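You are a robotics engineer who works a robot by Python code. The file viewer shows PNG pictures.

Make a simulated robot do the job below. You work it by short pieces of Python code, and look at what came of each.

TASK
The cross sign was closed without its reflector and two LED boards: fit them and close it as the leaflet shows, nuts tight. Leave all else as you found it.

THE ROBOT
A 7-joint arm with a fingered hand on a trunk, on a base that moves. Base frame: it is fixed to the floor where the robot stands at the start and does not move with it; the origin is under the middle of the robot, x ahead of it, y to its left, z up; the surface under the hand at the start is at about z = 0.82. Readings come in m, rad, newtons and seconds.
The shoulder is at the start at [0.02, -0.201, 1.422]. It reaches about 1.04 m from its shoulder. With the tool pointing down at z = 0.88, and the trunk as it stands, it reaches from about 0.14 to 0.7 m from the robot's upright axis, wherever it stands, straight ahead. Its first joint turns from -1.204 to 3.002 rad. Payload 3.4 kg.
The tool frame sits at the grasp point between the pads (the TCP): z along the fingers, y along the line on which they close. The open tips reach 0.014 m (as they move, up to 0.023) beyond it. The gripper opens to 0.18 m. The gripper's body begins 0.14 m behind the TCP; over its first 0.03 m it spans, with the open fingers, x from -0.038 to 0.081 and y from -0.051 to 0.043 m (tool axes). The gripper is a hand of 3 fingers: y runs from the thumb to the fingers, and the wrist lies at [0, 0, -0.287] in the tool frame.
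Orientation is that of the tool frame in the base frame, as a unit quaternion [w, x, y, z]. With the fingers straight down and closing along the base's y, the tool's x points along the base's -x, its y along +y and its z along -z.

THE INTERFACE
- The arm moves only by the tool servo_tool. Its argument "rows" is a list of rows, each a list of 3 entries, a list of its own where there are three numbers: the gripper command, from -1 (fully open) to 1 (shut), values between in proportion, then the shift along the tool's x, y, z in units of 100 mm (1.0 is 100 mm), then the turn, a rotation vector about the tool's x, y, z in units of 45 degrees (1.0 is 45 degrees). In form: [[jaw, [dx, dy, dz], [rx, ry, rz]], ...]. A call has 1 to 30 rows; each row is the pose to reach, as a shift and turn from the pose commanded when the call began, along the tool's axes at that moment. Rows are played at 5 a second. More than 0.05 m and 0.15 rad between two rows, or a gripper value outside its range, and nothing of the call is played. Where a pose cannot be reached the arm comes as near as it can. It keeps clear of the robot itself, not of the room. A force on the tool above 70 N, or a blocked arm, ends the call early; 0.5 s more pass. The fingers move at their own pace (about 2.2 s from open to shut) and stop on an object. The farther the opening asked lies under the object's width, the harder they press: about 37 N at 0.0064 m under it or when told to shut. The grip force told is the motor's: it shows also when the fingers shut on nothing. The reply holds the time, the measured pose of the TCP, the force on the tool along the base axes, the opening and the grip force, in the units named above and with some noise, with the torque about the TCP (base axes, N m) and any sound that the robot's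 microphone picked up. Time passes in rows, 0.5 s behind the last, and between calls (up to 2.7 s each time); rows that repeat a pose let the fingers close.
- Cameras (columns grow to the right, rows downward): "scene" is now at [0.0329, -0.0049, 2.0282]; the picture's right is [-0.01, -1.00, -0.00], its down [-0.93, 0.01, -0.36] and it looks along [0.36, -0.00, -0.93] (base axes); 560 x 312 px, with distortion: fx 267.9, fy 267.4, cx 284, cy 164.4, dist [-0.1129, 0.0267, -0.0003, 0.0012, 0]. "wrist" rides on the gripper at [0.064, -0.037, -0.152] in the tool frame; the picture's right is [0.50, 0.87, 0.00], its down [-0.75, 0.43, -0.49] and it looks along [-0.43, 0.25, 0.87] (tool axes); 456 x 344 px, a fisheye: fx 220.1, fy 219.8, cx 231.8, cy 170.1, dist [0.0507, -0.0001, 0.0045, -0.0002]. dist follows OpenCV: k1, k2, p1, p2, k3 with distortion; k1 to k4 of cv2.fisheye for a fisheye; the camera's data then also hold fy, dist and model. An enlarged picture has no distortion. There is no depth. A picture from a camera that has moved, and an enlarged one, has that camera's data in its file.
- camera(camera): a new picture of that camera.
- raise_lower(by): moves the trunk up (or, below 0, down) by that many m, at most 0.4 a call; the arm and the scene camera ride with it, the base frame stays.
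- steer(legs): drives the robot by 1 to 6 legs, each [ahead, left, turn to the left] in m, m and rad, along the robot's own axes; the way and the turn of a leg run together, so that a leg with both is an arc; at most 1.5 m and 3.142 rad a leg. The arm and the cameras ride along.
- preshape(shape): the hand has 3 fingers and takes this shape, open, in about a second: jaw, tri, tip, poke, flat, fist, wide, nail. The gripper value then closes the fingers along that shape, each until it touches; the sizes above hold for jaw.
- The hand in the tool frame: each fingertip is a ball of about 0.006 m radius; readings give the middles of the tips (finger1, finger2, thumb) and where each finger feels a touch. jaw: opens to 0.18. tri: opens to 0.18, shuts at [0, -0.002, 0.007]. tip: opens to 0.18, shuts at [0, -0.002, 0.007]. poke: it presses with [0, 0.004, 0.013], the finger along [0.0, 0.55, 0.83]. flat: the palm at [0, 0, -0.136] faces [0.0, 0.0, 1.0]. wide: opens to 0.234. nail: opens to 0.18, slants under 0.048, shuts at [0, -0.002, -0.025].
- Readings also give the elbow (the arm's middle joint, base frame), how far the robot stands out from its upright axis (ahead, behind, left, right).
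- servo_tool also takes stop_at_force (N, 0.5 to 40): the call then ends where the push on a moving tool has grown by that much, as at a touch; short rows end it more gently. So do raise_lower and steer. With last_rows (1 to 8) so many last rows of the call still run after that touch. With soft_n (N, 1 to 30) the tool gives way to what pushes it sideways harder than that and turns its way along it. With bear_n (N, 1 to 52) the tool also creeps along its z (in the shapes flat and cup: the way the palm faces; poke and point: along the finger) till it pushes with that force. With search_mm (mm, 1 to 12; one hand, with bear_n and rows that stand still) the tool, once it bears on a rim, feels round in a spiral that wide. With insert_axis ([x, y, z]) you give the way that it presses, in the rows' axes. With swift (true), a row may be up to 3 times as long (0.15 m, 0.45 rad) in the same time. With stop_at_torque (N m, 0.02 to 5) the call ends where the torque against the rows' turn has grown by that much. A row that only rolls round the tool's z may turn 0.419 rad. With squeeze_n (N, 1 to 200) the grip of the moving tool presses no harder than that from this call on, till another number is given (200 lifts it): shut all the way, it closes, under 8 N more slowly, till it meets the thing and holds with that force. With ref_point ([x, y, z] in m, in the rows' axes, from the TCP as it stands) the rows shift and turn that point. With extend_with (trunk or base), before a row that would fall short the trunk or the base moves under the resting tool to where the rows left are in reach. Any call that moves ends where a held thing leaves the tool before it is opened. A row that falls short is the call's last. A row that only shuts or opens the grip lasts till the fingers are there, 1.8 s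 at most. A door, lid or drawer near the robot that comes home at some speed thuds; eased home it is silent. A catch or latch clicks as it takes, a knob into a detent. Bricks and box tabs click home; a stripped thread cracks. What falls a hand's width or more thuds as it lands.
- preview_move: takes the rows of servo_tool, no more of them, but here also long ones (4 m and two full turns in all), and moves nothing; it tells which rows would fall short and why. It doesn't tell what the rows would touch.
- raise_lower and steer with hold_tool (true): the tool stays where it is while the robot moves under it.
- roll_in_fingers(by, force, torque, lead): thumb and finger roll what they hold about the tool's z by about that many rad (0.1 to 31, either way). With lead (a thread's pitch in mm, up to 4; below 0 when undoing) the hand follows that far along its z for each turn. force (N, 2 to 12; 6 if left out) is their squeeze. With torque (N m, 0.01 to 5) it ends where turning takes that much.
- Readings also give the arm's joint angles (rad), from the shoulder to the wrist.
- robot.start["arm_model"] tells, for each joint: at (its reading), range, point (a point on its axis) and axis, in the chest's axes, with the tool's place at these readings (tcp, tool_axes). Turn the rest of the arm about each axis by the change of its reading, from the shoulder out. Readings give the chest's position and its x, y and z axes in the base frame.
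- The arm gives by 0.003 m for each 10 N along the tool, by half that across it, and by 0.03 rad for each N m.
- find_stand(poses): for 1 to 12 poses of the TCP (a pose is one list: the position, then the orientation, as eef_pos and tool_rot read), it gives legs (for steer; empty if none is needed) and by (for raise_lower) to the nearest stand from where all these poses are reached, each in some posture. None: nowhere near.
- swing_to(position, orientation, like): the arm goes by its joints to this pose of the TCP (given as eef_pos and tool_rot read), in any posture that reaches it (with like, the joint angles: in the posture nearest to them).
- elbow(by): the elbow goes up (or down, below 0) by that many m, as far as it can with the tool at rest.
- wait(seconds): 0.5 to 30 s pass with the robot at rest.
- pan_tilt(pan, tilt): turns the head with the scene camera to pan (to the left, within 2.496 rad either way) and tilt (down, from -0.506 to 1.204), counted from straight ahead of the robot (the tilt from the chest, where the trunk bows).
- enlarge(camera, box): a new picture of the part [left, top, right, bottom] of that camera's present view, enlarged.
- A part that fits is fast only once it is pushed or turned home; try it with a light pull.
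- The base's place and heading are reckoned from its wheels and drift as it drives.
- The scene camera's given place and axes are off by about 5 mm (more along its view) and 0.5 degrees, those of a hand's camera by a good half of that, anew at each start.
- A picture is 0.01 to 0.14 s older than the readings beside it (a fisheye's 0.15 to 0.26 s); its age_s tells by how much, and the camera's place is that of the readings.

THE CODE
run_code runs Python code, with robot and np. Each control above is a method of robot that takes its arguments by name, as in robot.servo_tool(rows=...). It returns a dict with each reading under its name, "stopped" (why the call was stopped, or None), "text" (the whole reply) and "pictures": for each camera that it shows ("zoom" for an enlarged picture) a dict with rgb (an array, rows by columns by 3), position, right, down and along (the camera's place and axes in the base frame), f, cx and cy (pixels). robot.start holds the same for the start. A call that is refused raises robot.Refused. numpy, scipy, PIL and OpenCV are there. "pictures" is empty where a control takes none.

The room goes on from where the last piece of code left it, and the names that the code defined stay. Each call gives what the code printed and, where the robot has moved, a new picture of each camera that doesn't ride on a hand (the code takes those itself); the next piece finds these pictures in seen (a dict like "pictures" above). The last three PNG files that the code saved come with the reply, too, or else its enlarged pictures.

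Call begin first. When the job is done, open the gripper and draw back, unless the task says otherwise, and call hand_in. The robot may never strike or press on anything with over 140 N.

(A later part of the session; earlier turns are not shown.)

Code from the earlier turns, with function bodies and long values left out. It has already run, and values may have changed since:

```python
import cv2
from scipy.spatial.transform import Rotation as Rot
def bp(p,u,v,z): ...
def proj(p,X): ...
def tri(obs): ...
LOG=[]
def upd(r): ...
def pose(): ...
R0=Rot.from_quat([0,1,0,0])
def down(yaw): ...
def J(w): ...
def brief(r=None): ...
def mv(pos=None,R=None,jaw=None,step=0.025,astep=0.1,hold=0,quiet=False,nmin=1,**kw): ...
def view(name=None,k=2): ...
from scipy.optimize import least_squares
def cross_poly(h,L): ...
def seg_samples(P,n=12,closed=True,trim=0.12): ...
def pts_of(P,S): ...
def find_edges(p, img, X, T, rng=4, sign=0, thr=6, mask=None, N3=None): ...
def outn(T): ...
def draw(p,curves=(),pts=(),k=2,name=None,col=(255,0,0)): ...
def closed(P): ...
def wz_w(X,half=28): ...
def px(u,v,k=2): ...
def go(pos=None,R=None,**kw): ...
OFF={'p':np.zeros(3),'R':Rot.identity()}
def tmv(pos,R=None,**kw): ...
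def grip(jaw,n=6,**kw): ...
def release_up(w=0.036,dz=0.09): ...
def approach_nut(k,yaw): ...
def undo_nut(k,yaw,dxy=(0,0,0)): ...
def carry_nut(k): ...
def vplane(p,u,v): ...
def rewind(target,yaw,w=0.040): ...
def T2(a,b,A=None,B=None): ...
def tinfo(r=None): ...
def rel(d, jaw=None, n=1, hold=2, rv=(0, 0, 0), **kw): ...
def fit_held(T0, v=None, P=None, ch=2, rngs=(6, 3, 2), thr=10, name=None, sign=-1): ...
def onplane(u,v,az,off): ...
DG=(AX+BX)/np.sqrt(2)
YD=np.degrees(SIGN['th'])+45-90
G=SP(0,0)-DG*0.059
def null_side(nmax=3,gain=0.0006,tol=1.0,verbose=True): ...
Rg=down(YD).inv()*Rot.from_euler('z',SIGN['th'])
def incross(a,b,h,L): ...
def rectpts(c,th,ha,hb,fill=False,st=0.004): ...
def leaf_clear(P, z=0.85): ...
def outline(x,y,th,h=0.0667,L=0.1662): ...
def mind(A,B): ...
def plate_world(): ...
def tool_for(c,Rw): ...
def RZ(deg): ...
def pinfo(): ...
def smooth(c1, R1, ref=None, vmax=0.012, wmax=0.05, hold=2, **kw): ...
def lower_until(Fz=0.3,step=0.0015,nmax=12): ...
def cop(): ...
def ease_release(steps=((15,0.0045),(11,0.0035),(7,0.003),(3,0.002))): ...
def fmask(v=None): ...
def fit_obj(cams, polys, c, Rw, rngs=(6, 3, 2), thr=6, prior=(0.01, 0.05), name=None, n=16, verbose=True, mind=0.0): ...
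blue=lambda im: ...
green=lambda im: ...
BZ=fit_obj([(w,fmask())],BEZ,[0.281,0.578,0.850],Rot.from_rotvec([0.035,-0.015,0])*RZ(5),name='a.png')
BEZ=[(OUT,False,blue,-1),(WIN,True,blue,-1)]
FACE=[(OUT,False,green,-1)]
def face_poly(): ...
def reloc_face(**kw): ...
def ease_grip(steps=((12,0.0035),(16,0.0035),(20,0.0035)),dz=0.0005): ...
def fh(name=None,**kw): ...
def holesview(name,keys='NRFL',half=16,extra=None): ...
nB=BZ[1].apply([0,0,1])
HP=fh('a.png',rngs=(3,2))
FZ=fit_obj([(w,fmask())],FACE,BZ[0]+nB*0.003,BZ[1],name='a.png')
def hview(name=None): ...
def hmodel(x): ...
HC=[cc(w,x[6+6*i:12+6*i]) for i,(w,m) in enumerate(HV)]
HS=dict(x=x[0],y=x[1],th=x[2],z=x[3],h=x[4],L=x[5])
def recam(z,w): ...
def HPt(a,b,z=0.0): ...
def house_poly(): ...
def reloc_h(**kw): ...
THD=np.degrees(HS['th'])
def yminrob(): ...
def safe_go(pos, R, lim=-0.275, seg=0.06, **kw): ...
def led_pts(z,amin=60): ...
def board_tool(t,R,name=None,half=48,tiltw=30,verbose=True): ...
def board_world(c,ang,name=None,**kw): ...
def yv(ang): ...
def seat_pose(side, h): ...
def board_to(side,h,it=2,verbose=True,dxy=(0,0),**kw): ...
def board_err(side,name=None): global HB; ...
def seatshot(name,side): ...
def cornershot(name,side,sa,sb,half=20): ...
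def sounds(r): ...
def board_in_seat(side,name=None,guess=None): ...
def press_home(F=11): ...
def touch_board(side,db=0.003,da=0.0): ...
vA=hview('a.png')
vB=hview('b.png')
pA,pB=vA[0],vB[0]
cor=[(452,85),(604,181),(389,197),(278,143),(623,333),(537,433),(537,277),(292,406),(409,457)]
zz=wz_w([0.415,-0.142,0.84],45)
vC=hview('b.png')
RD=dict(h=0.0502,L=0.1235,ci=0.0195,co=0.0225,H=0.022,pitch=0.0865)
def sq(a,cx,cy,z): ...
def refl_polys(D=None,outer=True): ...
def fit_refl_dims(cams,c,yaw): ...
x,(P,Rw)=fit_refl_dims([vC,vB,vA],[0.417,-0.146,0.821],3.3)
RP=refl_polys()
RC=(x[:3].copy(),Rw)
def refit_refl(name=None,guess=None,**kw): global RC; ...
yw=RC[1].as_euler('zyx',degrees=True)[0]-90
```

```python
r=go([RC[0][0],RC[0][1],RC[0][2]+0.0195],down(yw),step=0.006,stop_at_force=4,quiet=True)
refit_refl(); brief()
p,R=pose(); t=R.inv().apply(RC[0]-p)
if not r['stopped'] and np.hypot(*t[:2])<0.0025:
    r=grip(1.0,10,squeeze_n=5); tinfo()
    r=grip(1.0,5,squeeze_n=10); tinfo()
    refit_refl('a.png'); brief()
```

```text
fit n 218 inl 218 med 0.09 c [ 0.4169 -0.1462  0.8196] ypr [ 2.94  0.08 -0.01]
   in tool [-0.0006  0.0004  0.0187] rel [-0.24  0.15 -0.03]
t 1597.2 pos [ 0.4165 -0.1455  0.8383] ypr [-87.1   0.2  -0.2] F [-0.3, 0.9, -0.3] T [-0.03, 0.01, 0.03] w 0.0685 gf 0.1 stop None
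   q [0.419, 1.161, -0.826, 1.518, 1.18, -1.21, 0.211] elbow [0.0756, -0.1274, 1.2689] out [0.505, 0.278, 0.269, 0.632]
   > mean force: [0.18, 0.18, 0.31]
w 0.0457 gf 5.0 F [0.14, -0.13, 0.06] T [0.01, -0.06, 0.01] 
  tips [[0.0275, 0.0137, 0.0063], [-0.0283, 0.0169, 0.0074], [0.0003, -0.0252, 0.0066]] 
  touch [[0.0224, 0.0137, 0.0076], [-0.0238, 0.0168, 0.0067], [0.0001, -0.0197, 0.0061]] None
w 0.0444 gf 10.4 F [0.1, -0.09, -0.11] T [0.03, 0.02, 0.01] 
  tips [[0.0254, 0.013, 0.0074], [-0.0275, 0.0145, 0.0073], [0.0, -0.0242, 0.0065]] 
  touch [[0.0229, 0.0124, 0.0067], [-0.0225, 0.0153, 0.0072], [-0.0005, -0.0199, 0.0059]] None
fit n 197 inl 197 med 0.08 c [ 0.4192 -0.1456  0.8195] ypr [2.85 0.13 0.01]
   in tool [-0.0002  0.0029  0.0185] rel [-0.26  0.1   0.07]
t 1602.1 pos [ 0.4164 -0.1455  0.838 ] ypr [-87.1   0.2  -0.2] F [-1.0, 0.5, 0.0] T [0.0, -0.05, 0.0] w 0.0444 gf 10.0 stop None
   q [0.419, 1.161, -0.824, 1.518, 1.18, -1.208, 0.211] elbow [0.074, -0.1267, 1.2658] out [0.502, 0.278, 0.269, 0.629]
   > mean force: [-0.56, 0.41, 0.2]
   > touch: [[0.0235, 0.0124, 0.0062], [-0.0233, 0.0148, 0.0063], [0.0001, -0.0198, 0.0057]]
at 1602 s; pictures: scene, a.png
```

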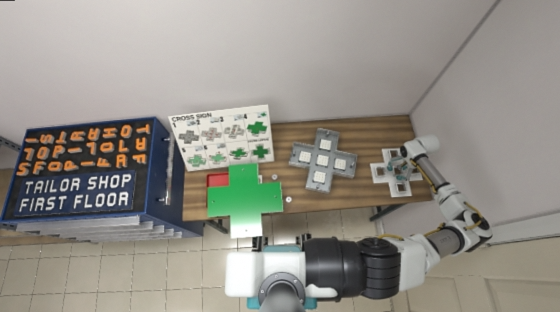

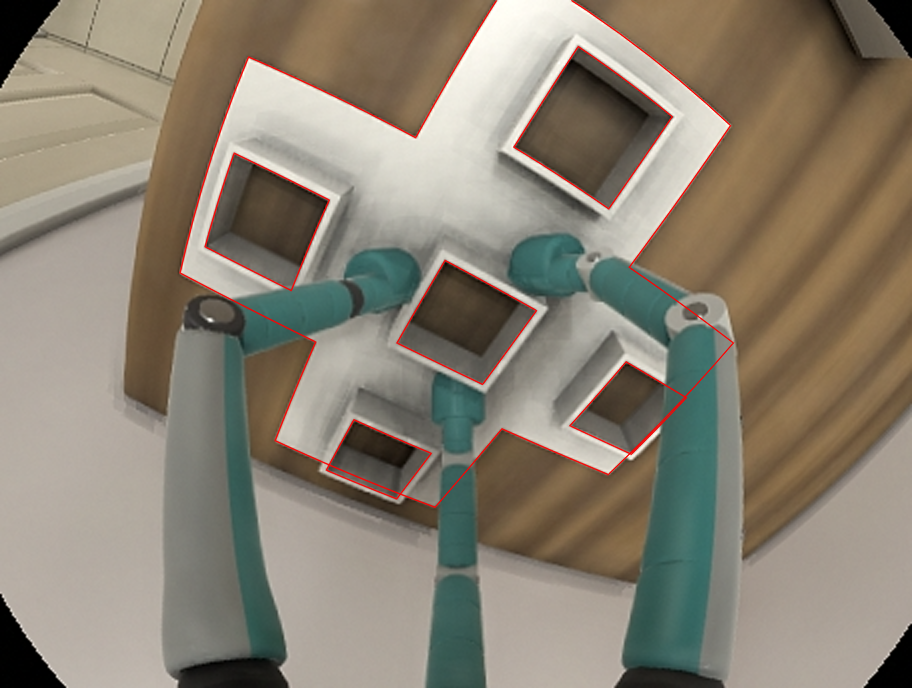

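```python
def held_refl(name=None):
    global HP
    p,R=pose(); v=hview(); p,R=pose()
    c,Rw=fit_obj([v],RP,p+R.apply(HP[0]),R*HP[1],name=name,thr=8,verbose=False,rngs=(4,2,2))
    HP=(R.inv().apply(c-p),R.inv()*Rw); n=HP[1].apply([0,0,-1]); a=HP[1].apply([1,0,0])
    print('held',HP[0],'tilt',np.degrees(n[:2]).round(2),'ang',np.degrees(np.arctan2(a[0],a[1])).round(2),'| world',c,Rw.as_euler('zyx',degrees=True).round(2)); return v
p,R=pose(); HP=(R.inv().apply(RC[0]-p),R.inv()*RC[1])
for dz in(0.003,0.004,0.008):
    r=rel([0,0,dz],n=2,hold=3); print(r['eef_pos'],r['mean force'],r['width'],r['stopped'])
    held_refl()
upd(robot.wait(seconds=2)); held_refl('a.png'); tinfo()
```

```text
[0.4162, -0.1448, 0.8418] [0.14, -0.23, -1.23] 0.0444 None
held [-0.0002  0.0029  0.0185] tilt [ 0.2  -0.24] ang -0.1 | world [ 0.419  -0.1451  0.8233] [ 2.82  0.49 -0.06]
[0.4167, -0.1459, 0.8467] [-0.34, -0.03, -1.06] 0.0444 None
held [-0.0003  0.003   0.0186] tilt [0.2 0.2] ang -0.45 | world [ 0.4197 -0.1462  0.8281] [ 2.47  0.05 -0.04]
[0.4164, -0.1463, 0.8529] [-0.27, -0.13, -1.57] 0.0437 None
held [-0.0003  0.0031  0.0186] tilt [0.21 0.2 ] ang -0.46 | world [ 0.4195 -0.1466  0.8343] [ 2.46  0.05 -0.03]
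held [-0.0002  0.003   0.0187] tilt [0.24 0.24] ang -0.14 | world [ 0.4193 -0.1464  0.8341] [2.78 0.01 0.  ]
w 0.0437 gf 9.8 F [0.29, 0.0, -1.12] T [-0.01, 0.01, -0.01] 
  tips [[0.0254, 0.013, 0.0074], [-0.0275, 0.0145, 0.0073], [0.0002, -0.0247, 0.0072]] 
  touch [[0.023, 0.013, 0.0077], [-0.0234, 0.0145, 0.0071], [0.0001, -0.02, 0.0065]] None
at 1610 s; pictures: scene, a.png
```

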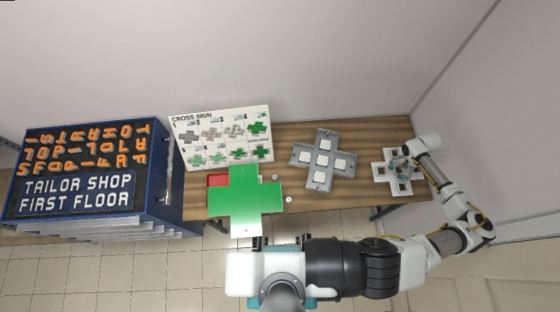

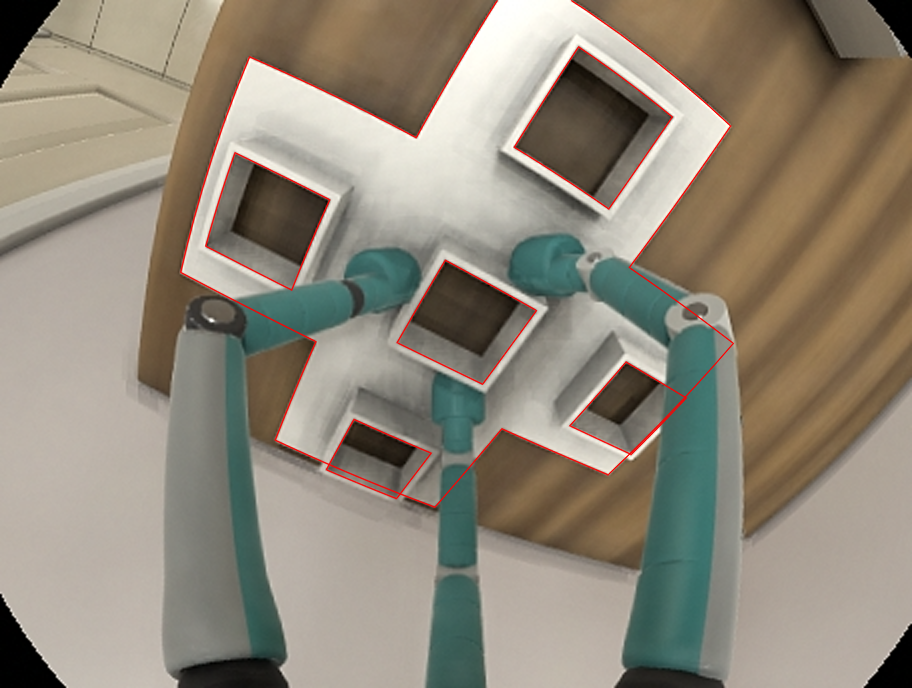

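```python
r=smooth([0.419,-0.125,0.91],RZ(2.8),HP); print(r['elbow'],yminrob()); held_refl()
r=smooth([0.44,0.03,0.912],RZ(-5),HP); print(r['elbow'],yminrob()); 
r=smooth([HS['x'],HS['y']-0.0015,0.91],RZ(THD),HP); print(r['elbow'],yminrob()); 
held_refl('a.png'); brief()
```

```text
[0.0547, -0.1498, 1.3118] -0.22760000000000002
held [-0.0002  0.003   0.0187] tilt [0.51 0.45] ang -0.14 | world [ 0.4192 -0.1251  0.9106] [ 2.78 -0.19  0.28]
[0.1046, -0.1103, 1.253] -0.1986
[0.1875, -0.0107, 1.1845] -0.09360000000000002
held [-0.0001  0.0031  0.0185] tilt [0.29 0.82] ang -0.27 | world [0.4732 0.2145 0.9097] [-13.02  -0.37  -0.01]
t 1622.9 pos [0.4704 0.2153 0.9282] ypr [-102.8    0.5   -0.1] F [-0.9, 0.2, -1.1] T [-0.02, -0.01, 0.0] w 0.044 gf 9.7 stop None
   q [0.649, 0.691, -0.941, 1.916, 0.925, -1.737, 1.162] elbow [0.1875, -0.0107, 1.1845] out [0.563, 0.276, 0.269, 0.514]
   > mean force: [0.15, -0.18, -1.02]
   > touch: [[0.022, 0.0128, 0.0069], [-0.0244, 0.0137, 0.0065], [0.0003, -0.0198, 0.0067]]
at 1623 s; pictures: scene, a.png
```

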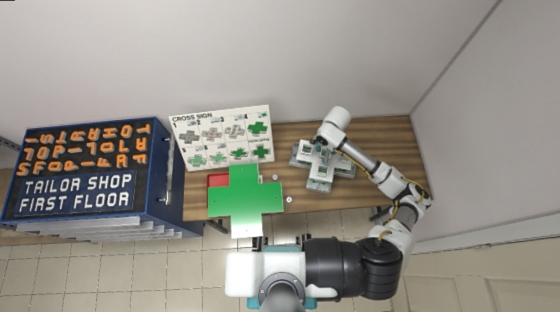

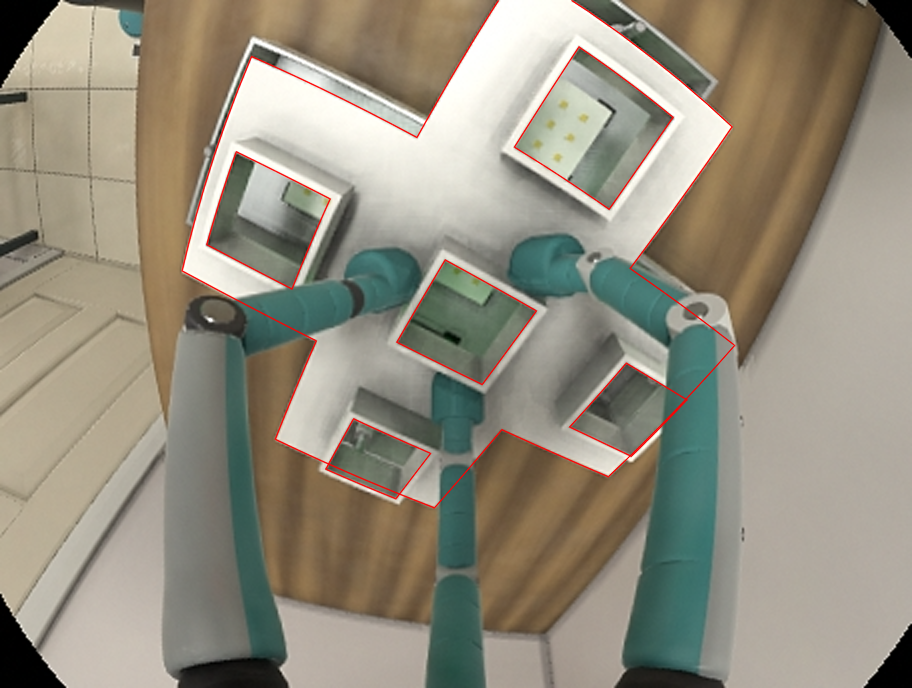

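```python
HPOLY=np.c_[cross_poly(HS['h'],HS['L']),np.zeros(12)]
def dense(P,n=8): 
    P=closed(P); return np.vstack([np.linspace(P[i],P[i+1],n) for i in range(len(P)-1)])
def refl_mask(p,c,Rw,grow=3):
    m=np.zeros((344,456),np.uint8)
    uv=proj(p,dense(Rw.apply(RP[0][0])+c)); cv2.fillPoly(m,[np.round(uv).astype(np.int32)],1)
    for a,b in((0,0),(1,0),(-1,0),(0,1),(0,-1)):
        Q=np.vstack([sq(0.0225,a*RD['pitch'],b*RD['pitch'],z) for z in(0,RD['H'])]); uv=proj(p,Rw.apply(Q)+c)
        cv2.fillConvexPoly(m,cv2.convexHull(np.round(uv).astype(np.int32)),1)
    return cv2.dilate(m,np.ones((2*grow+1,2*grow+1),np.uint8))
def refl_vs_house(name=None,inside=False):
    global HP,HC
    v=hview(); p,R=pose()
    c,Rw=fit_obj([v],RP[1:] if inside else RP,p+R.apply(HP[0]),R*HP[1],thr=8,verbose=False,rngs=(3,2,2)); HP=(R.inv().apply(c-p),R.inv()*Rw)
    m=v[1]|refl_mask(v[0],c,Rw,grow=2)
    hc,hR=fit_obj([(v[0],m)],[(HPOLY,False,blue,-1)],np.array([HS['x'],HS['y'],HS['z']])-OFF['p'],RZ(THD),thr=8,rngs=(4,2,2),prior=(0.003,0.005))
    HC=(hc,hR)
    e=hR.inv().apply(c-hc); a=(hR.inv()*Rw).as_rotvec()
    print('refl vs housing mm',(e*1000).round(2),'rot deg',np.degrees(a).round(2),' HP',HP[0])
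    if name: draw(v[0],[closed(Rw.apply(q[0])+c) for q in RP]+[(closed(hR.apply(HPOLY)+hc),(0,255,255))],name=name)
    return e,a
r=smooth([HS['x'],HS['y']-0.0015,0.872],RZ(THD),HP,vmax=0.005,stop_at_force=3)
e,a=refl_vs_house('a.png'); view('b.png'); brief()
```

```text
fit n 57 inl 56 med 0.06 c [0.4753 0.2158 0.8623] ypr [-13.42   0.16  -0.2 ]
refl vs housing mm [ 1.09  1.16 11.6 ] rot deg [ 0.33 -0.51  0.49]  HP [-0.0002  0.0031  0.0185]
t 1626.4 pos [0.4739 0.2176 0.8925] ypr [-102.8    0.5   -0.1] F [-0.3, 0.2, -1.7] T [-0.02, 0.01, 0.01] w 0.044 gf 9.6 stop None
   q [0.618, 0.668, -0.969, 1.843, 0.874, -1.665, 1.129] elbow [0.1823, -0.0023, 1.173] out [0.565, 0.276, 0.269, 0.507]
   > mean force: [-0.11, -0.08, -1.18]
   > touch: [[0.0218, 0.0129, 0.0073], [-0.0238, 0.0141, 0.0067], [0.0006, -0.0205, 0.0072]]
at 1626 s; pictures: scene, a.png, b.png
```

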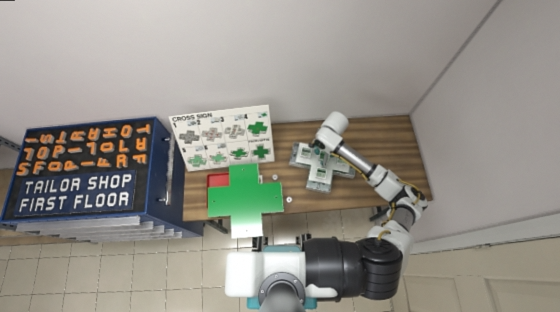

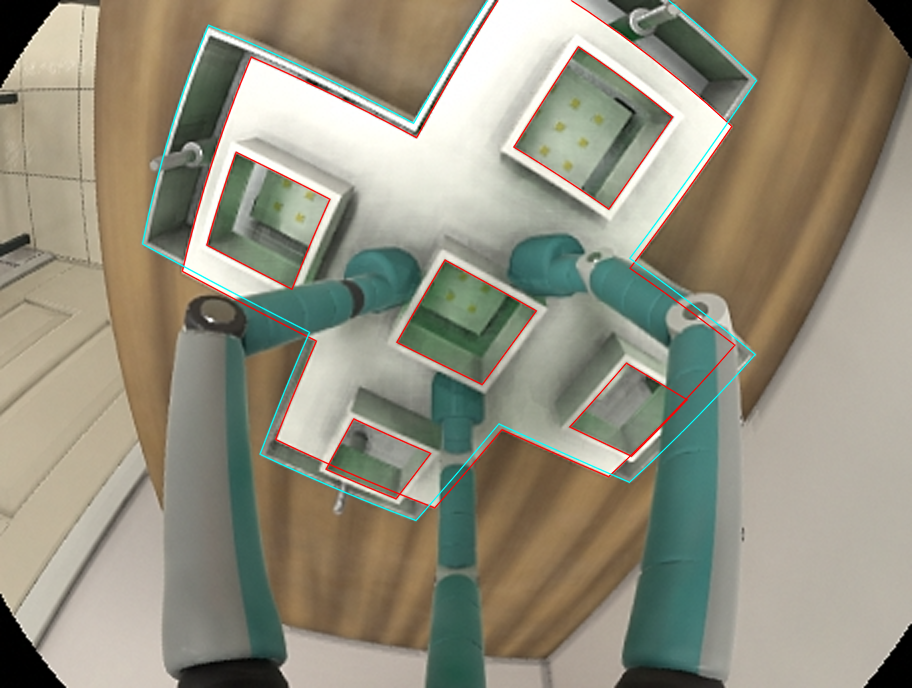

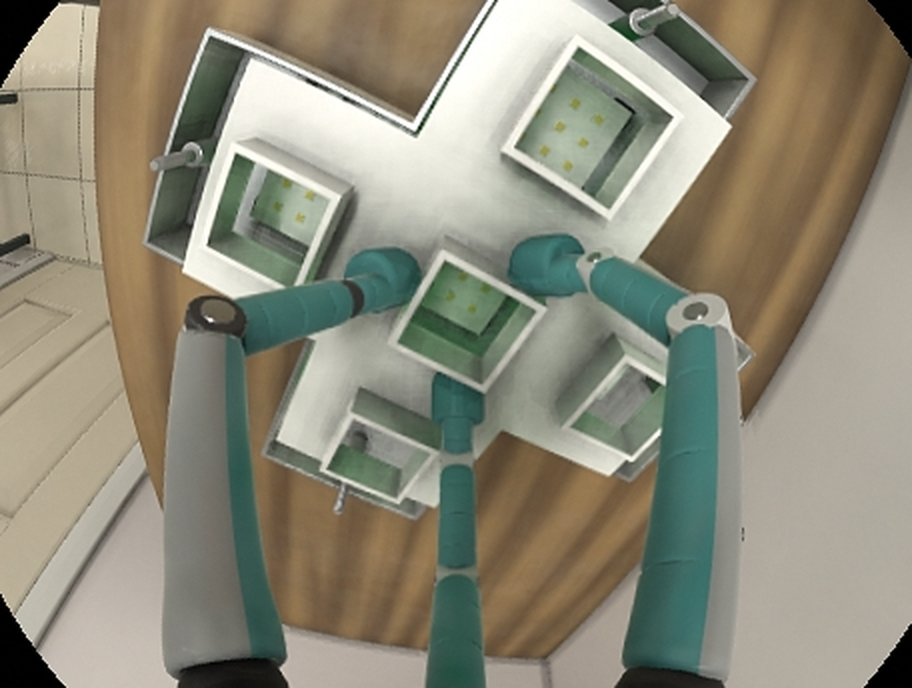

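```python
def fix(e,a,ztarget,gain=1.0,**kw):
    hR=HC[1]; d=-hR.apply([e[0]*gain,e[1]*gain,e[2]-ztarget]); rv=-hR.apply(a)*gain
    return rel(d,rv=rv,n=max(2,int(np.linalg.norm(d)/0.002)),hold=2,**kw)
for zt in(0.006,0.004):
    r=fix(e,a,zt,stop_at_force=2.5); print(r['eef_pos'],r['mean force'],r['stopped'])
    e,a=refl_vs_house('a.png')
zz=wz_w(HPt(-0.052,0.052)-OFF['p'],30); draw(zz,name='b.png',k=1)
```

```text
[0.4716, 0.2153, 0.8858] [-0.01, -0.14, -1.33] None
fit n 54 inl 53 med 0.06 c [0.4745 0.2149 0.8613] ypr [-13.42   0.1   -0.12]
refl vs housing mm [-0.28 -0.71  6.03] rot deg [-0.12 -0.02  0.  ]  HP [-0.0002  0.0031  0.0186]
[0.4722, 0.2165, 0.8827] [0.37, 0.15, -1.46] None
fit n 56 inl 55 med 0.06 c [0.4752 0.2152 0.8599] ypr [-13.42   0.05  -0.12]
refl vs housing mm [-0.42  0.3   4.17] rot deg [-0.15  0.03  0.01]  HP [-0.0002  0.0031  0.0185]
at 1630 s; pictures: scene, a.png, b.png
```

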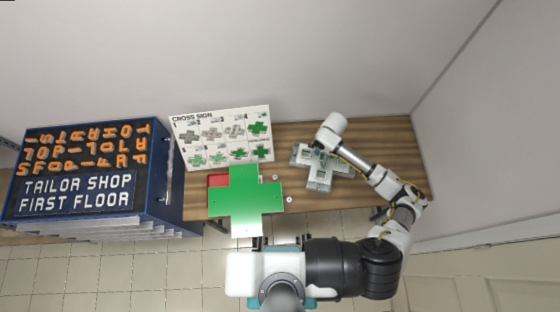

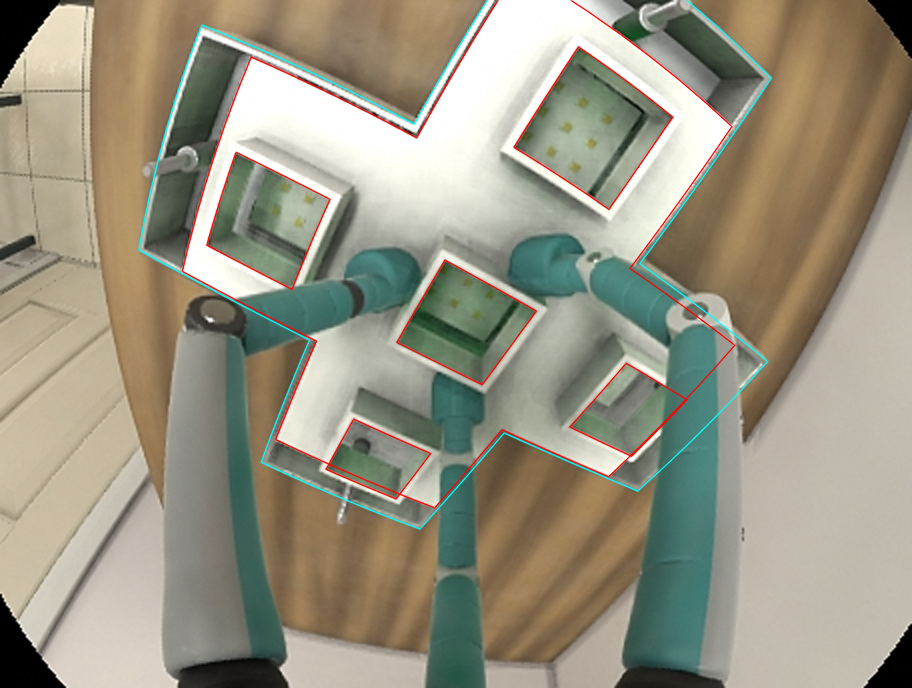

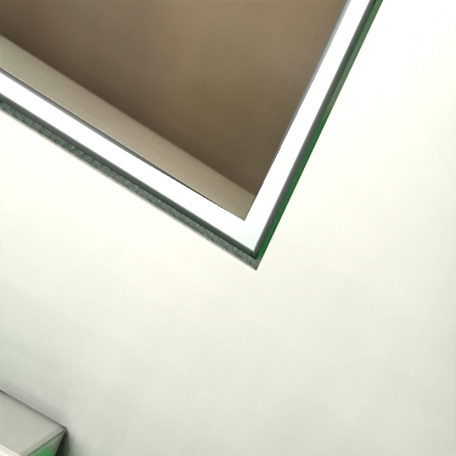

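```python
for i in range(6):
    r=rel([0,0,-0.0015],n=1,hold=3); F=r['mean force']; print(r['eef_pos'],F,r['ft_torque'],sounds(r))
    if F[2]>0 or r['stopped']: break
e,a=refl_vs_house('a.png',inside=True)
```

```text
[0.4718, 0.2177, 0.8827] [0.19, -0.15, -1.21] [-0.04, 0.02, 0.05] []
[0.4722, 0.2169, 0.881] [0.07, -0.36, -1.12] [-0.02, 0.03, 0.0] []
[0.4717, 0.218, 0.8779] [-0.15, 0.25, -1.05] [0.01, -0.01, 0.0] []
[0.4721, 0.2165, 0.8779] [0.02, 0.28, -0.91] [-0.01, 0.0, -0.02] []
[0.4714, 0.2169, 0.8756] [0.01, -0.05, -1.3] [-0.02, 0.0, -0.02] []
[0.4716, 0.2171, 0.8738] [0.13, 0.04, -1.46] [-0.01, 0.04, -0.01] []
fit n 82 inl 71 med 0.15 c [0.4748 0.2154 0.8607] ypr [-13.39   0.01  -0.14]
refl vs housing mm [-0.54  0.13 -6.  ] rot deg [-0.25 -0.26 -0.11]  HP [-0.0007  0.0032  0.0192]
at 1635 s; pictures: scene, a.png
```

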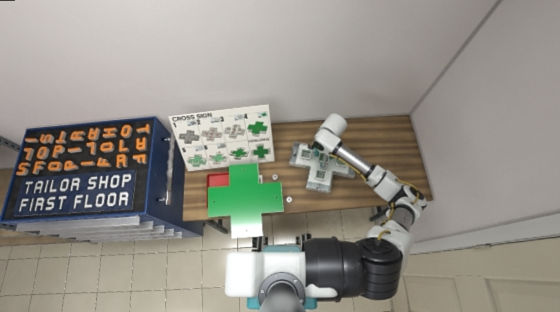

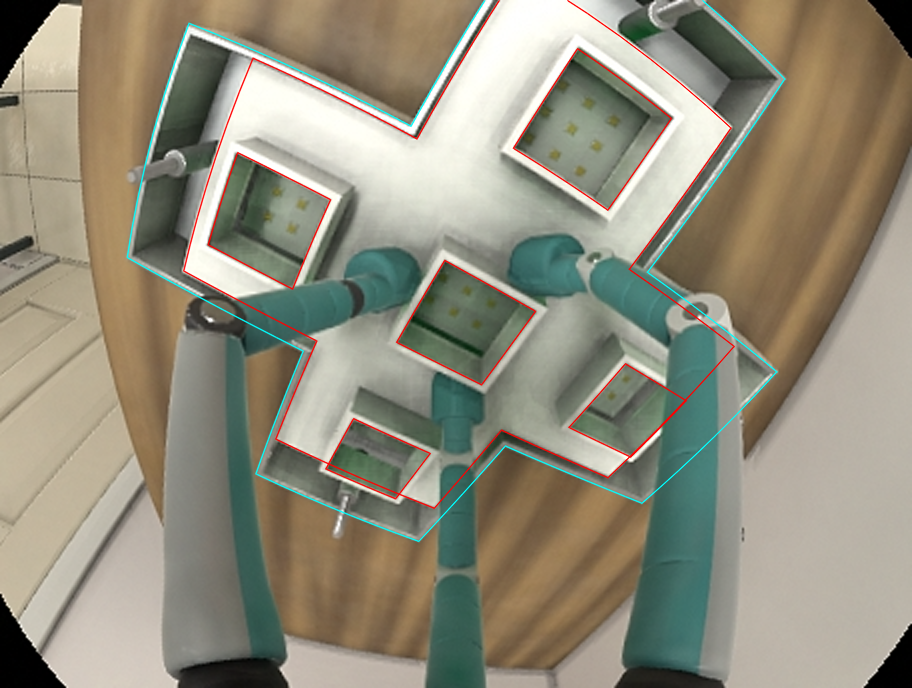

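```python
for i in range(16):
    r=rel([0,0,-0.002 if i<7 else -0.001],n=1,hold=3); F=r['mean force']; print(r['eef_pos'],F,r['ft_torque'],sounds(r))
    if F[2]>0.5 or r['stopped'] or np.hypot(*F[:2])>2.5: break
e,a=refl_vs_house('a.png',inside=True); tinfo()
```

```text
[0.4717, 0.2152, 0.8726] [0.03, 0.15, -1.37] [0.02, -0.01, 0.01] []
[0.4712, 0.2163, 0.8703] [0.08, -0.01, -1.23] [-0.01, -0.01, 0.02] []
[0.4714, 0.2159, 0.8688] [-0.14, -0.23, -1.36] [-0.03, 0.0, 0.02] []
[0.4718, 0.216, 0.8663] [0.24, -0.22, -1.13] [-0.04, 0.0, 0.01] []
[0.4717, 0.2157, 0.8654] [0.09, -0.13, -0.85] [-0.03, 0.0, 0.03] []
[0.4713, 0.2171, 0.8623] [0.19, 0.11, -1.71] [-0.01, -0.01, 0.02] []
[0.4719, 0.2149, 0.8596] [0.0, -0.19, -1.2] [0.01, -0.03, -0.02] []
[0.4721, 0.2154, 0.8595] [0.28, -0.06, -1.17] [-0.01, 0.0, -0.02] []
[0.4722, 0.2167, 0.8584] [-0.16, 0.14, -1.47] [-0.02, 0.0, 0.01] []
[0.4708, 0.2159, 0.8575] [0.03, 0.22, -1.42] [0.0, 0.0, 0.0] []
[0.4707, 0.2156, 0.8558] [0.0, -0.02, -1.47] [0.02, 0.0, 0.02] []
[0.4711, 0.2166, 0.8545] [0.1, -0.17, -0.51] [0.04, 0.03, 0.02] []
[0.4711, 0.2161, 0.8542] [-0.27, -0.16, 2.47] [0.03, 0.0, 0.02] []
fit n 73 inl 63 med 0.1 c [0.4741 0.2155 0.8595] ypr [-13.41   0.11  -0.1 ]
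refl vs housing mm [ -0.04  -0.73 -24.06] rot deg [-0.04 -0.3  -0.  ]  HP [-0.0006  0.0033  0.0187]
w 0.0439 gf 10.1 F [-0.48, 0.28, 2.73] T [0.0, 0.02, 0.0] 
  tips [[0.0254, 0.013, 0.0074], [-0.0273, 0.0139, 0.0075], [0.0002, -0.0247, 0.0072]] 
  touch [[0.022, 0.0128, 0.0072], [-0.0237, 0.0141, 0.0052], [-0.0002, -0.0202, 0.0068]] None
at 1648 s; pictures: scene, a.png
```

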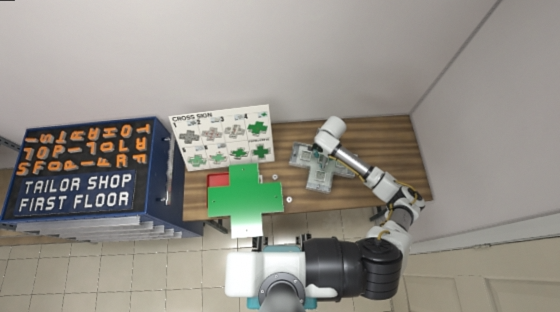

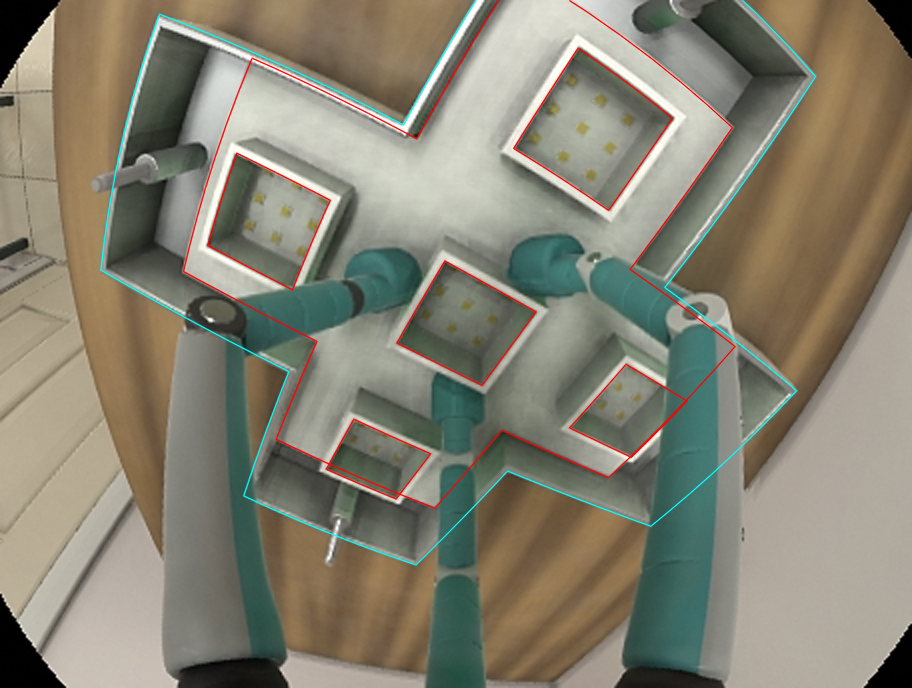

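```python
for i in range(6):
    r=rel([0,0,-0.001],n=1,hold=3); F=r['mean force']; print(r['eef_pos'],F,r['ft_torque'],sounds(r))
    if F[2]>11 or r['stopped']: break
e,a=refl_vs_house(inside=True)
for i in range(6):
    r=rel([0,0,0.001],n=1,hold=3); F=r['mean force']; print(r['eef_pos'],F,sounds(r))
    if F[2]<1.5: break
r=grip(J(0.064),7); tinfo(); print(sounds(r))
rel([0,0,0.03],n=6,hold=1,stop_at_force=4); rel([0,0,0.03],n=3,hold=1); brief()
p,R=pose(); c0=np.array([HS['x'],HS['y'],HS['z']-0.024])-OFF['p']; HP=(R.inv().apply(c0-p),R.inv()*RZ(THD-0.3))
e,a=refl_vs_house('a.png',inside=True); view('b.png')
```

```text
[0.4708, 0.2163, 0.854] [0.79, -0.07, 4.51] [0.0, -0.03, -0.01] []
[0.4713, 0.2168, 0.8542] [-0.7, -0.23, 6.58] [0.03, -0.08, 0.0] []
[0.4711, 0.2169, 0.8541] [0.15, -0.13, 6.74] [0.01, -0.05, -0.02] []
[0.4714, 0.217, 0.8538] [-1.03, -0.78, 9.03] [0.0, -0.07, 0.01] []
[0.4717, 0.2166, 0.855] [-0.59, -0.12, 10.64] [0.01, -0.02, 0.0] []
[0.4716, 0.2167, 0.8549] [-0.6, -0.56, 11.13] [-0.02, -0.06, 0.01] []
fit n 72 inl 62 med 0.12 c [0.4748 0.2158 0.8613] ypr [-13.22   0.04  -0.24]
refl vs housing mm [ -0.11  -0.71 -24.14] rot deg [-0.07 -0.33 -0.01]  HP [-0.0008  0.0035  0.0177]
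[0.4716, 0.2168, 0.8549] [-0.64, -0.7, 11.35] []
[0.4715, 0.2168, 0.8551] [-0.7, -1.04, 9.64] []
[0.4717, 0.2169, 0.8553] [-1.23, -0.6, 8.35] []
[0.4714, 0.217, 0.8555] [0.33, -0.4, 5.59] []
[0.4715, 0.2165, 0.8546] [0.45, -0.42, 3.93] []
[0.4715, 0.2165, 0.8548] [0.03, -0.35, 2.4] []
w 0.066 gf 0.0 F [0.07, -0.08, 1.38] T [0.05, -0.07, 0.02] 
  tips [[0.0354, 0.0194, 0.0064], [-0.0337, 0.0192, 0.0074], [0.0003, -0.0383, 0.0069]] 
  touch [[0.0349, 0.0219, 0.0151], None, None] None
[]
t 1664.7 pos [0.4704 0.2167 0.9146] ypr [-103.1    1.3   -0.3] F [0.0, 0.1, 0.1] T [0.01, 0.03, 0.0] w 0.0643 gf 0.0 stop None
   q [0.648, 0.681, -0.958, 1.88, 0.92, -1.723, 1.159] elbow [0.1879, -0.0057, 1.1772] out [0.567, 0.276, 0.269, 0.511]
   > joints allow a turn about the tool's z of: [2.094, -4.363]
fit n 102 inl 101 med 0.1 c [0.4747 0.2163 0.8619] ypr [-13.15  -0.02  -0.27]
refl vs housing mm [ -0.17  -0.54 -24.04] rot deg [ 0.01 -0.15 -0.05]  HP [0.0009 0.0057 0.0768]
at 1665 s; pictures: scene, a.png, b.png
```

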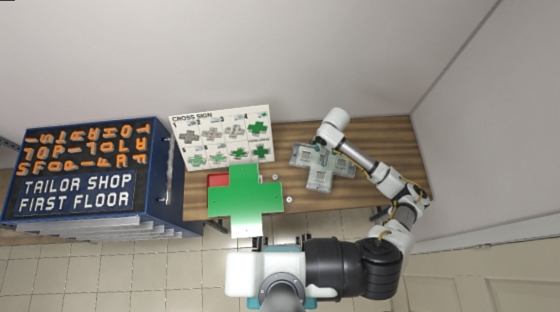

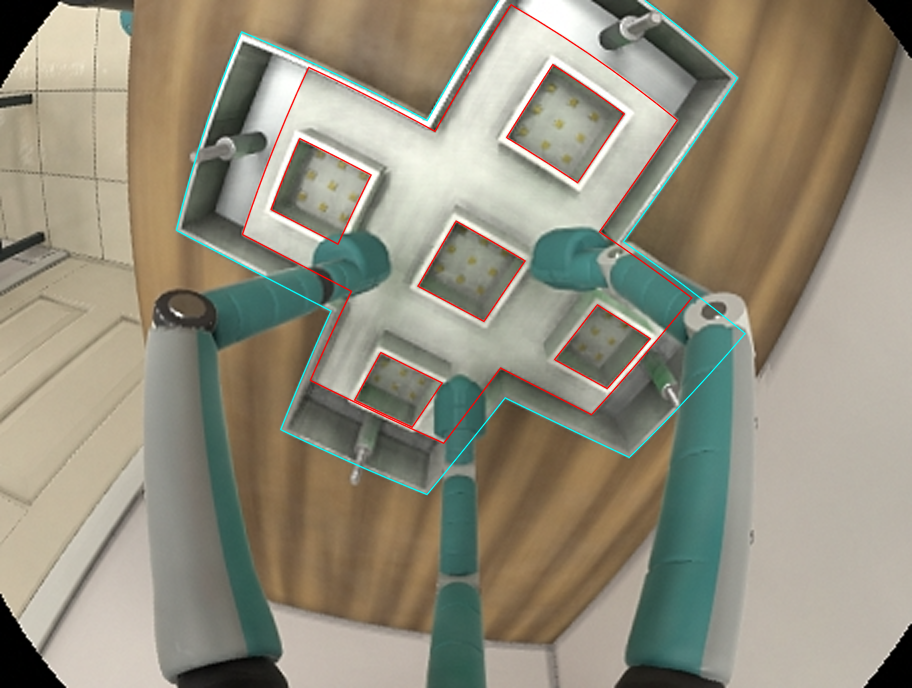

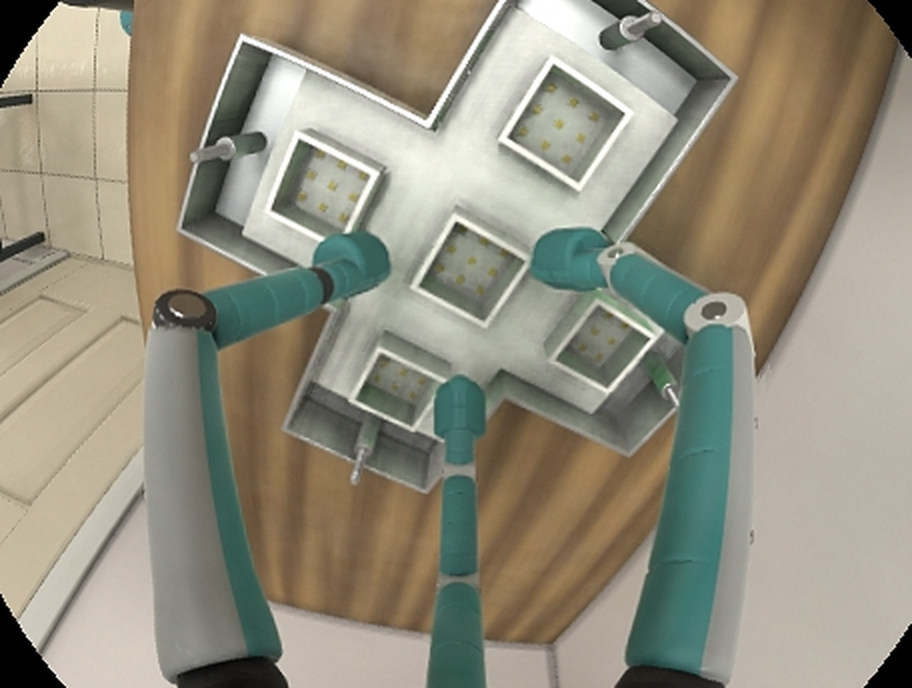

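```python
for i,t in enumerate(LOG):
    if t and 'heard' in t:
        print(i,[l for l in t.split('\n') if l.startswith(('heard','mean force','eef_pos'))], 'before:',[l for l in LOG[i-1].split('\n') if l.startswith(('mean force'))])
c=HC[0]
go([c[0],c[1],0.862],down(THD-90),step=0.01,stop_at_force=4,quiet=True); brief()
r=mv([c[0],c[1],0.848],down(THD-90),step=0.002,stop_at_force=3); 
for i in range(14):
    r=rel([0,0,-0.001],n=1,hold=3); F=r['mean force']; print(r['eef_pos'],F,r['ft_torque'],r.get('touch'),sounds(r))
    if F[2]>24 or r['stopped']: break
rel([0,0,0.02],n=5,hold=1); rel([0,0,0.045],n=3,hold=1); brief()
```

```text
558 ['eef_pos: [0.4943, 0.297, 0.8511]', 'mean force: [0.07, -0.56, 4.68]', 'heard: snap'] before: ['mean force: [0.41, -0.26, 2.0]']
699 ['eef_pos: [0.4564, 0.1301, 0.852]', 'mean force: [-0.37, -0.56, 3.2]', 'heard: snap'] before: ['mean force: [0.11, -0.12, 1.97]']
t 1668.9 pos [0.4754 0.2161 0.8618] ypr [-103.3   -0.2   -0. ] F [0.1, -0.1, -0.9] T [-0.02, 0.02, 0.01] w 0.0643 gf 0.1 stop None
   q [0.593, 0.658, -0.991, 1.792, 0.836, -1.6, 1.121] elbow [0.177, 0.0008, 1.1614] out [0.57, 0.276, 0.269, 0.504]
   > joints allow a turn about the tool's z of: [2.967, -4.363]
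t 1670.8 pos [0.4746 0.2164 0.8538] ypr [-103.3   -0.2   -0.1] F [-0.2, 0.1, 2.1] T [-0.07, 0.01, -0.02] w 0.0644 gf 0.0 stop stopped in row 7: the force on the tool changed by as much as was asked; the commanded pose now lies on the row's line, as far along as the tool got
   q [0.586, 0.651, -0.997, 1.775, 0.822, -1.583, 1.115] elbow [0.1749, 0.0059, 1.1589] out [0.57, 0.276, 0.269, 0.502]
   > touch: [-, [-0.0341, 0.0188, 0.0146], -]
   > joints allow a turn about the tool's z of: [2.967, -4.363]
   > stopped in row 7: the force on the tool changed by as much as was asked; the commanded pose now lies on the row's line, as far along as the tool got
[0.4759, 0.2157, 0.8537] [0.05, 0.29, 2.85] [0.0, -0.05, 0.0] [[0.0345, 0.0177, 0.0136], [-0.0336, 0.0178, 0.0152], None] []
[0.476, 0.2157, 0.8534] [-0.37, 0.18, 4.51] [0.03, -0.04, 0.03] [[0.0339, 0.0179, 0.0147], [-0.0355, 0.0188, 0.0134], [0.0001, -0.0407, 0.0138]] []
[0.4763, 0.2154, 0.8537] [-0.29, 0.0, 7.18] [-0.01, -0.12, 0.01] [[0.0341, 0.0189, 0.0138], [-0.0347, 0.0187, 0.0142], None] []
[0.4758, 0.2154, 0.8536] [-0.37, -0.06, 8.64] [-0.04, 0.11, -0.01] [[0.0354, 0.0197, 0.0139], [-0.0349, 0.0189, 0.0152], [0.0002, -0.0411, 0.0141]] []
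[0.4757, 0.2154, 0.8534] [0.19, -0.56, 9.18] [0.03, -0.01, 0.02] [[0.0336, 0.0197, 0.0146], [-0.0343, 0.0192, 0.0141], [-0.0001, -0.0412, 0.0141]] []
[0.4763, 0.2154, 0.8536] [-1.27, -0.63, 12.01] [-0.04, -0.01, 0.02] [[0.0339, 0.0177, 0.0141], [-0.034, 0.0184, 0.0143], [0.0002, -0.0409, 0.0134]] []
[0.4759, 0.2155, 0.8538] [-1.33, -0.33, 14.17] [0.02, 0.11, 0.02] [[0.0343, 0.0187, 0.0148], [-0.0343, 0.0196, 0.0154], [-0.0008, -0.0413, 0.0142]] []
[0.4761, 0.2156, 0.8547] [-1.55, -0.67, 15.51] [-0.04, 0.01, -0.02] [[0.0344, 0.0167, 0.0147], [-0.0339, 0.0183, 0.0134], [0.0002, -0.0405, 0.0137]] []
[0.4757, 0.2157, 0.8548] [-1.85, -0.96, 17.76] [0.09, 0.16, 0.02] [[0.034, 0.0191, 0.0138], [-0.0333, 0.019, 0.0142], [-0.0015, -0.0404, 0.0135]] []
[0.4761, 0.2157, 0.8547] [-1.49, -0.54, 19.15] [-0.08, 0.14, 0.02] [[0.0341, 0.0193, 0.0139], [-0.0339, 0.0185, 0.0145], [0.0002, -0.0416, 0.0142]] []
[0.4771, 0.2178, 0.8536] [-1.78, -1.06, 22.0] [0.03, 0.1, 0.07] [[0.0353, 0.0195, 0.014], [-0.0341, 0.0193, 0.014], [0.0, -0.0414, 0.0144]] []
[0.4768, 0.2178, 0.8537] [-1.18, -1.48, 23.68] [0.06, 0.17, 0.05] [[0.0347, 0.0204, 0.0152], [-0.034, 0.0195, 0.0136], [0.0004, -0.0411, 0.0146]] []
[0.4771, 0.2178, 0.8537] [-2.25, -1.82, 25.11] [0.04, 0.2, 0.08] [[0.034, 0.02, 0.014], [-0.0345, 0.0199, 0.0147], [0.0005, -0.0409, 0.0139]] []
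t 1686.8 pos [0.4748 0.2158 0.9055] ypr [-103.2   -0.4   -0.1] F [-0.1, 0.1, 0.9] T [0.02, -0.04, -0.02] w 0.0639 gf 0.1 stop None
   q [0.621, 0.677, -0.948, 1.876, 0.88, -1.691, 1.147] elbow [0.1809, -0.0079, 1.1713] out [0.569, 0.276, 0.269, 0.51]
   > joints allow a turn about the tool's z of: [2.269, -4.363]
at 1687 s; pictures: scene
```

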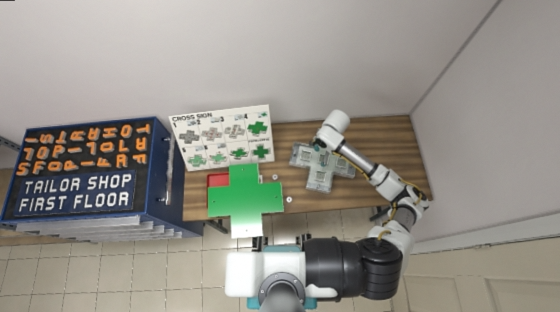

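```python
print('G',G,'DG',DG,'YD',YD,'Rg',Rg.as_matrix().round(3)); print(BZ[0],BZ[1].as_euler('zyx',degrees=True),FZ[0],FZ[1].as_euler('zyx',degrees=True),nB)
print(BEZ,FACE) if False else None
import re
def fld(t,k):
    for l in t.split('\n'):
        if l.startswith(k): return l[len(k):].strip(': ')
    return ''
prev=None
for i,t in enumerate(LOG):
    if t and fld(t,'shape')=='wide':
        s=(fld(t,'width'),fld(t,'gripper_force'))
        tc=fld(t,'touch')
        if tc and (prev is None or abs(float(s[1])-prev)>1.5 or i%7==0):
            print(i,fld(t,'eef_pos'),s,fld(t,'mean force'),'\n    ',fld(t,'fingertips'),'\n    ',tc); prev=float(s[1])
```

```text
G [0.4247 0.1844 0.8735] DG [0.8495 0.5277 0.    ] YD -58.15288722085178 Rg [[-0.707  0.707 -0.   ]
 [ 0.707  0.707  0.   ]
 [ 0.    -0.    -1.   ]]
[0.2813 0.5803 0.8485] [ 5.0503 -1.7507  2.3326] [0.2818 0.5793 0.8514] [ 5.2257 -1.954   2.6364] [-0.0306 -0.0407  0.9987]
307 [0.4271, 0.1876, 0.8614] ('0.2187', '7.8') [1.27, 0.53, 1.4] 
     [[0.1017, 0.0566, -0.0065], [-0.1022, 0.056, -0.0072], [0.0003, -0.1037, -0.0012]] 
     [[0.0975, 0.055, -0.0106], [-0.0987, 0.0549, -0.0106], -]
308 [0.427, 0.1875, 0.8616] ('0.2187', '8.8') [2.01, 0.96, 3.02] 
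     [[0.1016, 0.056, -0.0059], [-0.1022, 0.056, -0.0072], [0.0003, -0.1037, -0.0012]] 
     [[0.0978, 0.0551, -0.0106], [-0.0991, 0.055, -0.011], -]
309 [0.4278, 0.186, 0.862] ('0.187', '12.3') [3.43, 1.87, 3.13] 
     [[0.1004, 0.0542, -0.0061], [-0.1023, 0.0543, -0.007], [0.0005, -0.0979, 0.0008]] 
     [[0.0973, 0.0535, -0.0108], [-0.0976, 0.0538, -0.0099], -]
313 [0.4318, 0.1897, 0.862] ('0.1813', '20.2') [3.6, 2.19, 5.62] 
     [[0.1002, 0.05, -0.0049], [-0.1005, 0.0492, -0.0053], [0.0002, -0.0841, 0.0055]] 
     [[0.0981, 0.0485, -0.0101], [-0.0979, 0.0489, -0.0082], -]
315 [0.4335, 0.1915, 0.8619] ('0.1813', '20.2') [1.02, 0.38, 7.2] 
     [[0.0995, 0.0478, -0.0053], [-0.1003, 0.0488, -0.0052], [0.0002, -0.0841, 0.0055]] 
     [[0.0969, 0.0466, -0.008], [-0.0979, 0.0483, -0.0092], -]
322 [0.4352, 0.1908, 0.8712] ('0.1807', '20.5') [0.27, 0.19, -1.96] 
     [[0.1001, 0.0455, -0.0037], [-0.1007, 0.0456, -0.0041], [0.0002, -0.0841, 0.0055]] 
     [[0.0972, 0.0459, -0.0088], [-0.0975, 0.0456, -0.0085], -]
329 [0.2444, 0.5996, 0.8958] ('0.1806', '19.9') [-0.24, 0.21, -1.91] 
     [[0.1004, 0.045, -0.0035], [-0.1002, 0.0449, -0.0041], [0.0002, -0.0841, 0.0055]] 
     [[0.0969, 0.0455, -0.0071], [-0.0976, 0.0446, -0.0083], -]
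336 [0.2467, 0.6071, 0.8408] ('0.1806', '19.8') [-0.32, -0.29, 1.69] 
     [[0.1004, 0.045, -0.0035], [-0.1002, 0.0449, -0.0041], [0.0002, -0.0841, 0.0055]] 
     [[0.0969, 0.0449, -0.0087], [-0.0963, 0.0453, -0.0085], -]
343 [0.2445, 0.6095, 0.8401] ('0.1847', '15.4') [0.57, -0.59, 1.84] 
     [[0.0998, 0.0468, -0.0039], [-0.1012, 0.047, -0.0038], [0.0003, -0.0922, 0.0031]] 
     [[0.0967, 0.0473, -0.0091], [-0.0976, 0.0472, -0.0085], -]
344 [0.2414, 0.6127, 0.8395] ('0.1874', '11.4') [0.7, -0.97, 1.05] 
     [[0.1008, 0.0503, -0.0049], [-0.0999, 0.0502, -0.0055], [0.0, -0.0983, 0.0013]] 
     [[0.0977, 0.05, -0.0099], [-0.0972, 0.0502, -0.0094], -]
345 [0.2398, 0.614, 0.8388] ('0.2188', '7.2') [0.33, -0.22, -0.56] 
     [[0.1012, 0.0525, -0.0056], [-0.1005, 0.0527, -0.0058], [-0.0002, -0.1056, -0.0012]] 
     [[0.0981, 0.052, -0.01], [-0.0976, 0.0525, -0.0093], -]
346 [0.2386, 0.6144, 0.8372] ('0.2208', '2.9') [-0.49, -0.37, -0.44] 
     [[0.1008, 0.0558, -0.0064], [-0.102, 0.0561, -0.007], [0.0001, -0.1108, -0.0042]] 
     [[0.0967, 0.0552, -0.011], [-0.0981, 0.0566, -0.0111], -]
367 [0.425, 0.1855, 0.8527] ('0.219', '8.1') [1.07, 0.24, 0.64] 
     [[0.1014, 0.0554, -0.0062], [-0.1023, 0.0557, -0.0071], [0.0005, -0.1026, 0.0005]] 
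     [[0.0988, 0.0554, -0.0109], [-0.0976, 0.0552, -0.011], -]
369 [0.4304, 0.1886, 0.8537] ('0.1866', '12.5') [-0.83, -0.9, 3.45] 
     [[0.1011, 0.0498, -0.0046], [-0.1008, 0.051, -0.0043], [-0.0004, -0.0964, 0.0005]] 
     [[0.0982, 0.0499, -0.0104], [-0.098, 0.0513, -0.0114], -]
370 [0.433, 0.1897, 0.8541] ('0.1842', '15.8') [-1.52, -0.71, 3.85] 
     [[0.1001, 0.0474, -0.0047], [-0.1013, 0.0484, -0.0047], [0.0007, -0.0895, 0.0039]] 
     [[0.0964, 0.0476, -0.0101], [-0.0981, 0.0482, -0.0106], -]
371 [0.4353, 0.1919, 0.854] ('0.1803', '19.9') [-1.98, -0.84, 3.75] 
     [[0.0997, 0.0449, -0.0034], [-0.1005, 0.0448, -0.0042], [0.0003, -0.0831, 0.0045]] 
     [[0.0969, 0.0442, -0.0088], [-0.097, 0.0447, -0.0092], -]
378 [0.4359, 0.1909, 0.8685] ('0.1802', '19.5') [0.16, 0.14, -2.57] 
     [[0.0997, 0.0449, -0.0034], [-0.1005, 0.0448, -0.0042], [0.0003, -0.0831, 0.0045]] 
     [[0.0973, 0.0441, -0.0074], [-0.0967, 0.0452, -0.0083], -]
385 [0.2471, 0.6079, 0.8797] ('0.1802', '20.5') [-0.06, 0.02, -2.58] 
     [[0.0997, 0.0449, -0.0034], [-0.1005, 0.0448, -0.0042], [0.0003, -0.0831, 0.0045]] 
     [[0.0974, 0.0446, -0.0069], [-0.0967, 0.045, -0.0076], -]
392 [0.2465, 0.6118, 0.8443] ('0.185', '15.3') [0.86, -1.13, 2.99] 
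     [[0.0993, 0.0461, -0.0044], [-0.1007, 0.0493, -0.0054], [-0.0003, -0.0912, 0.004]] 
     [[0.0968, 0.0462, -0.0078], [-0.0977, 0.0491, -0.0072], -]
393 [0.2442, 0.6132, 0.8438] ('0.1879', '10.8') [1.3, -0.63, 2.1] 
     [[0.1, 0.0496, -0.0047], [-0.101, 0.0531, -0.006], [0.0002, -0.0981, 0.002]] 
     [[0.096, 0.0496, -0.0082], [-0.098, 0.0525, -0.0079], -]
394 [0.2412, 0.6155, 0.842] ('0.2181', '7.1') [0.89, -0.72, 1.05] 
     [[0.0999, 0.0525, -0.0052], [-0.1022, 0.0547, -0.0062], [0.0005, -0.1048, -0.0001]] 
     [[0.0967, 0.0535, -0.0076], [-0.0994, 0.0549, -0.0095], -]
395 [0.2399, 0.6167, 0.842] ('0.2193', '3.2') [0.23, -0.99, -0.39] 
     [[0.1003, 0.0554, -0.0059], [-0.1023, 0.0585, -0.0073], [-0.0003, -0.1094, -0.003]] 
     [[0.0971, 0.0562, -0.0078], [-0.099, 0.0572, -0.0086], -]
396 [0.2399, 0.6168, 0.8425] ('0.2335', '0.2') [-0.22, -0.26, 0.25] 
     [[0.1078, 0.0618, -0.0105], [-0.1081, 0.0614, -0.0101], [-0.0002, -0.1234, -0.008]] 
     [-, [-0.1045, 0.0657, -0.008], -]
at 1687 s; pictures: none, as the robot has not moved
```

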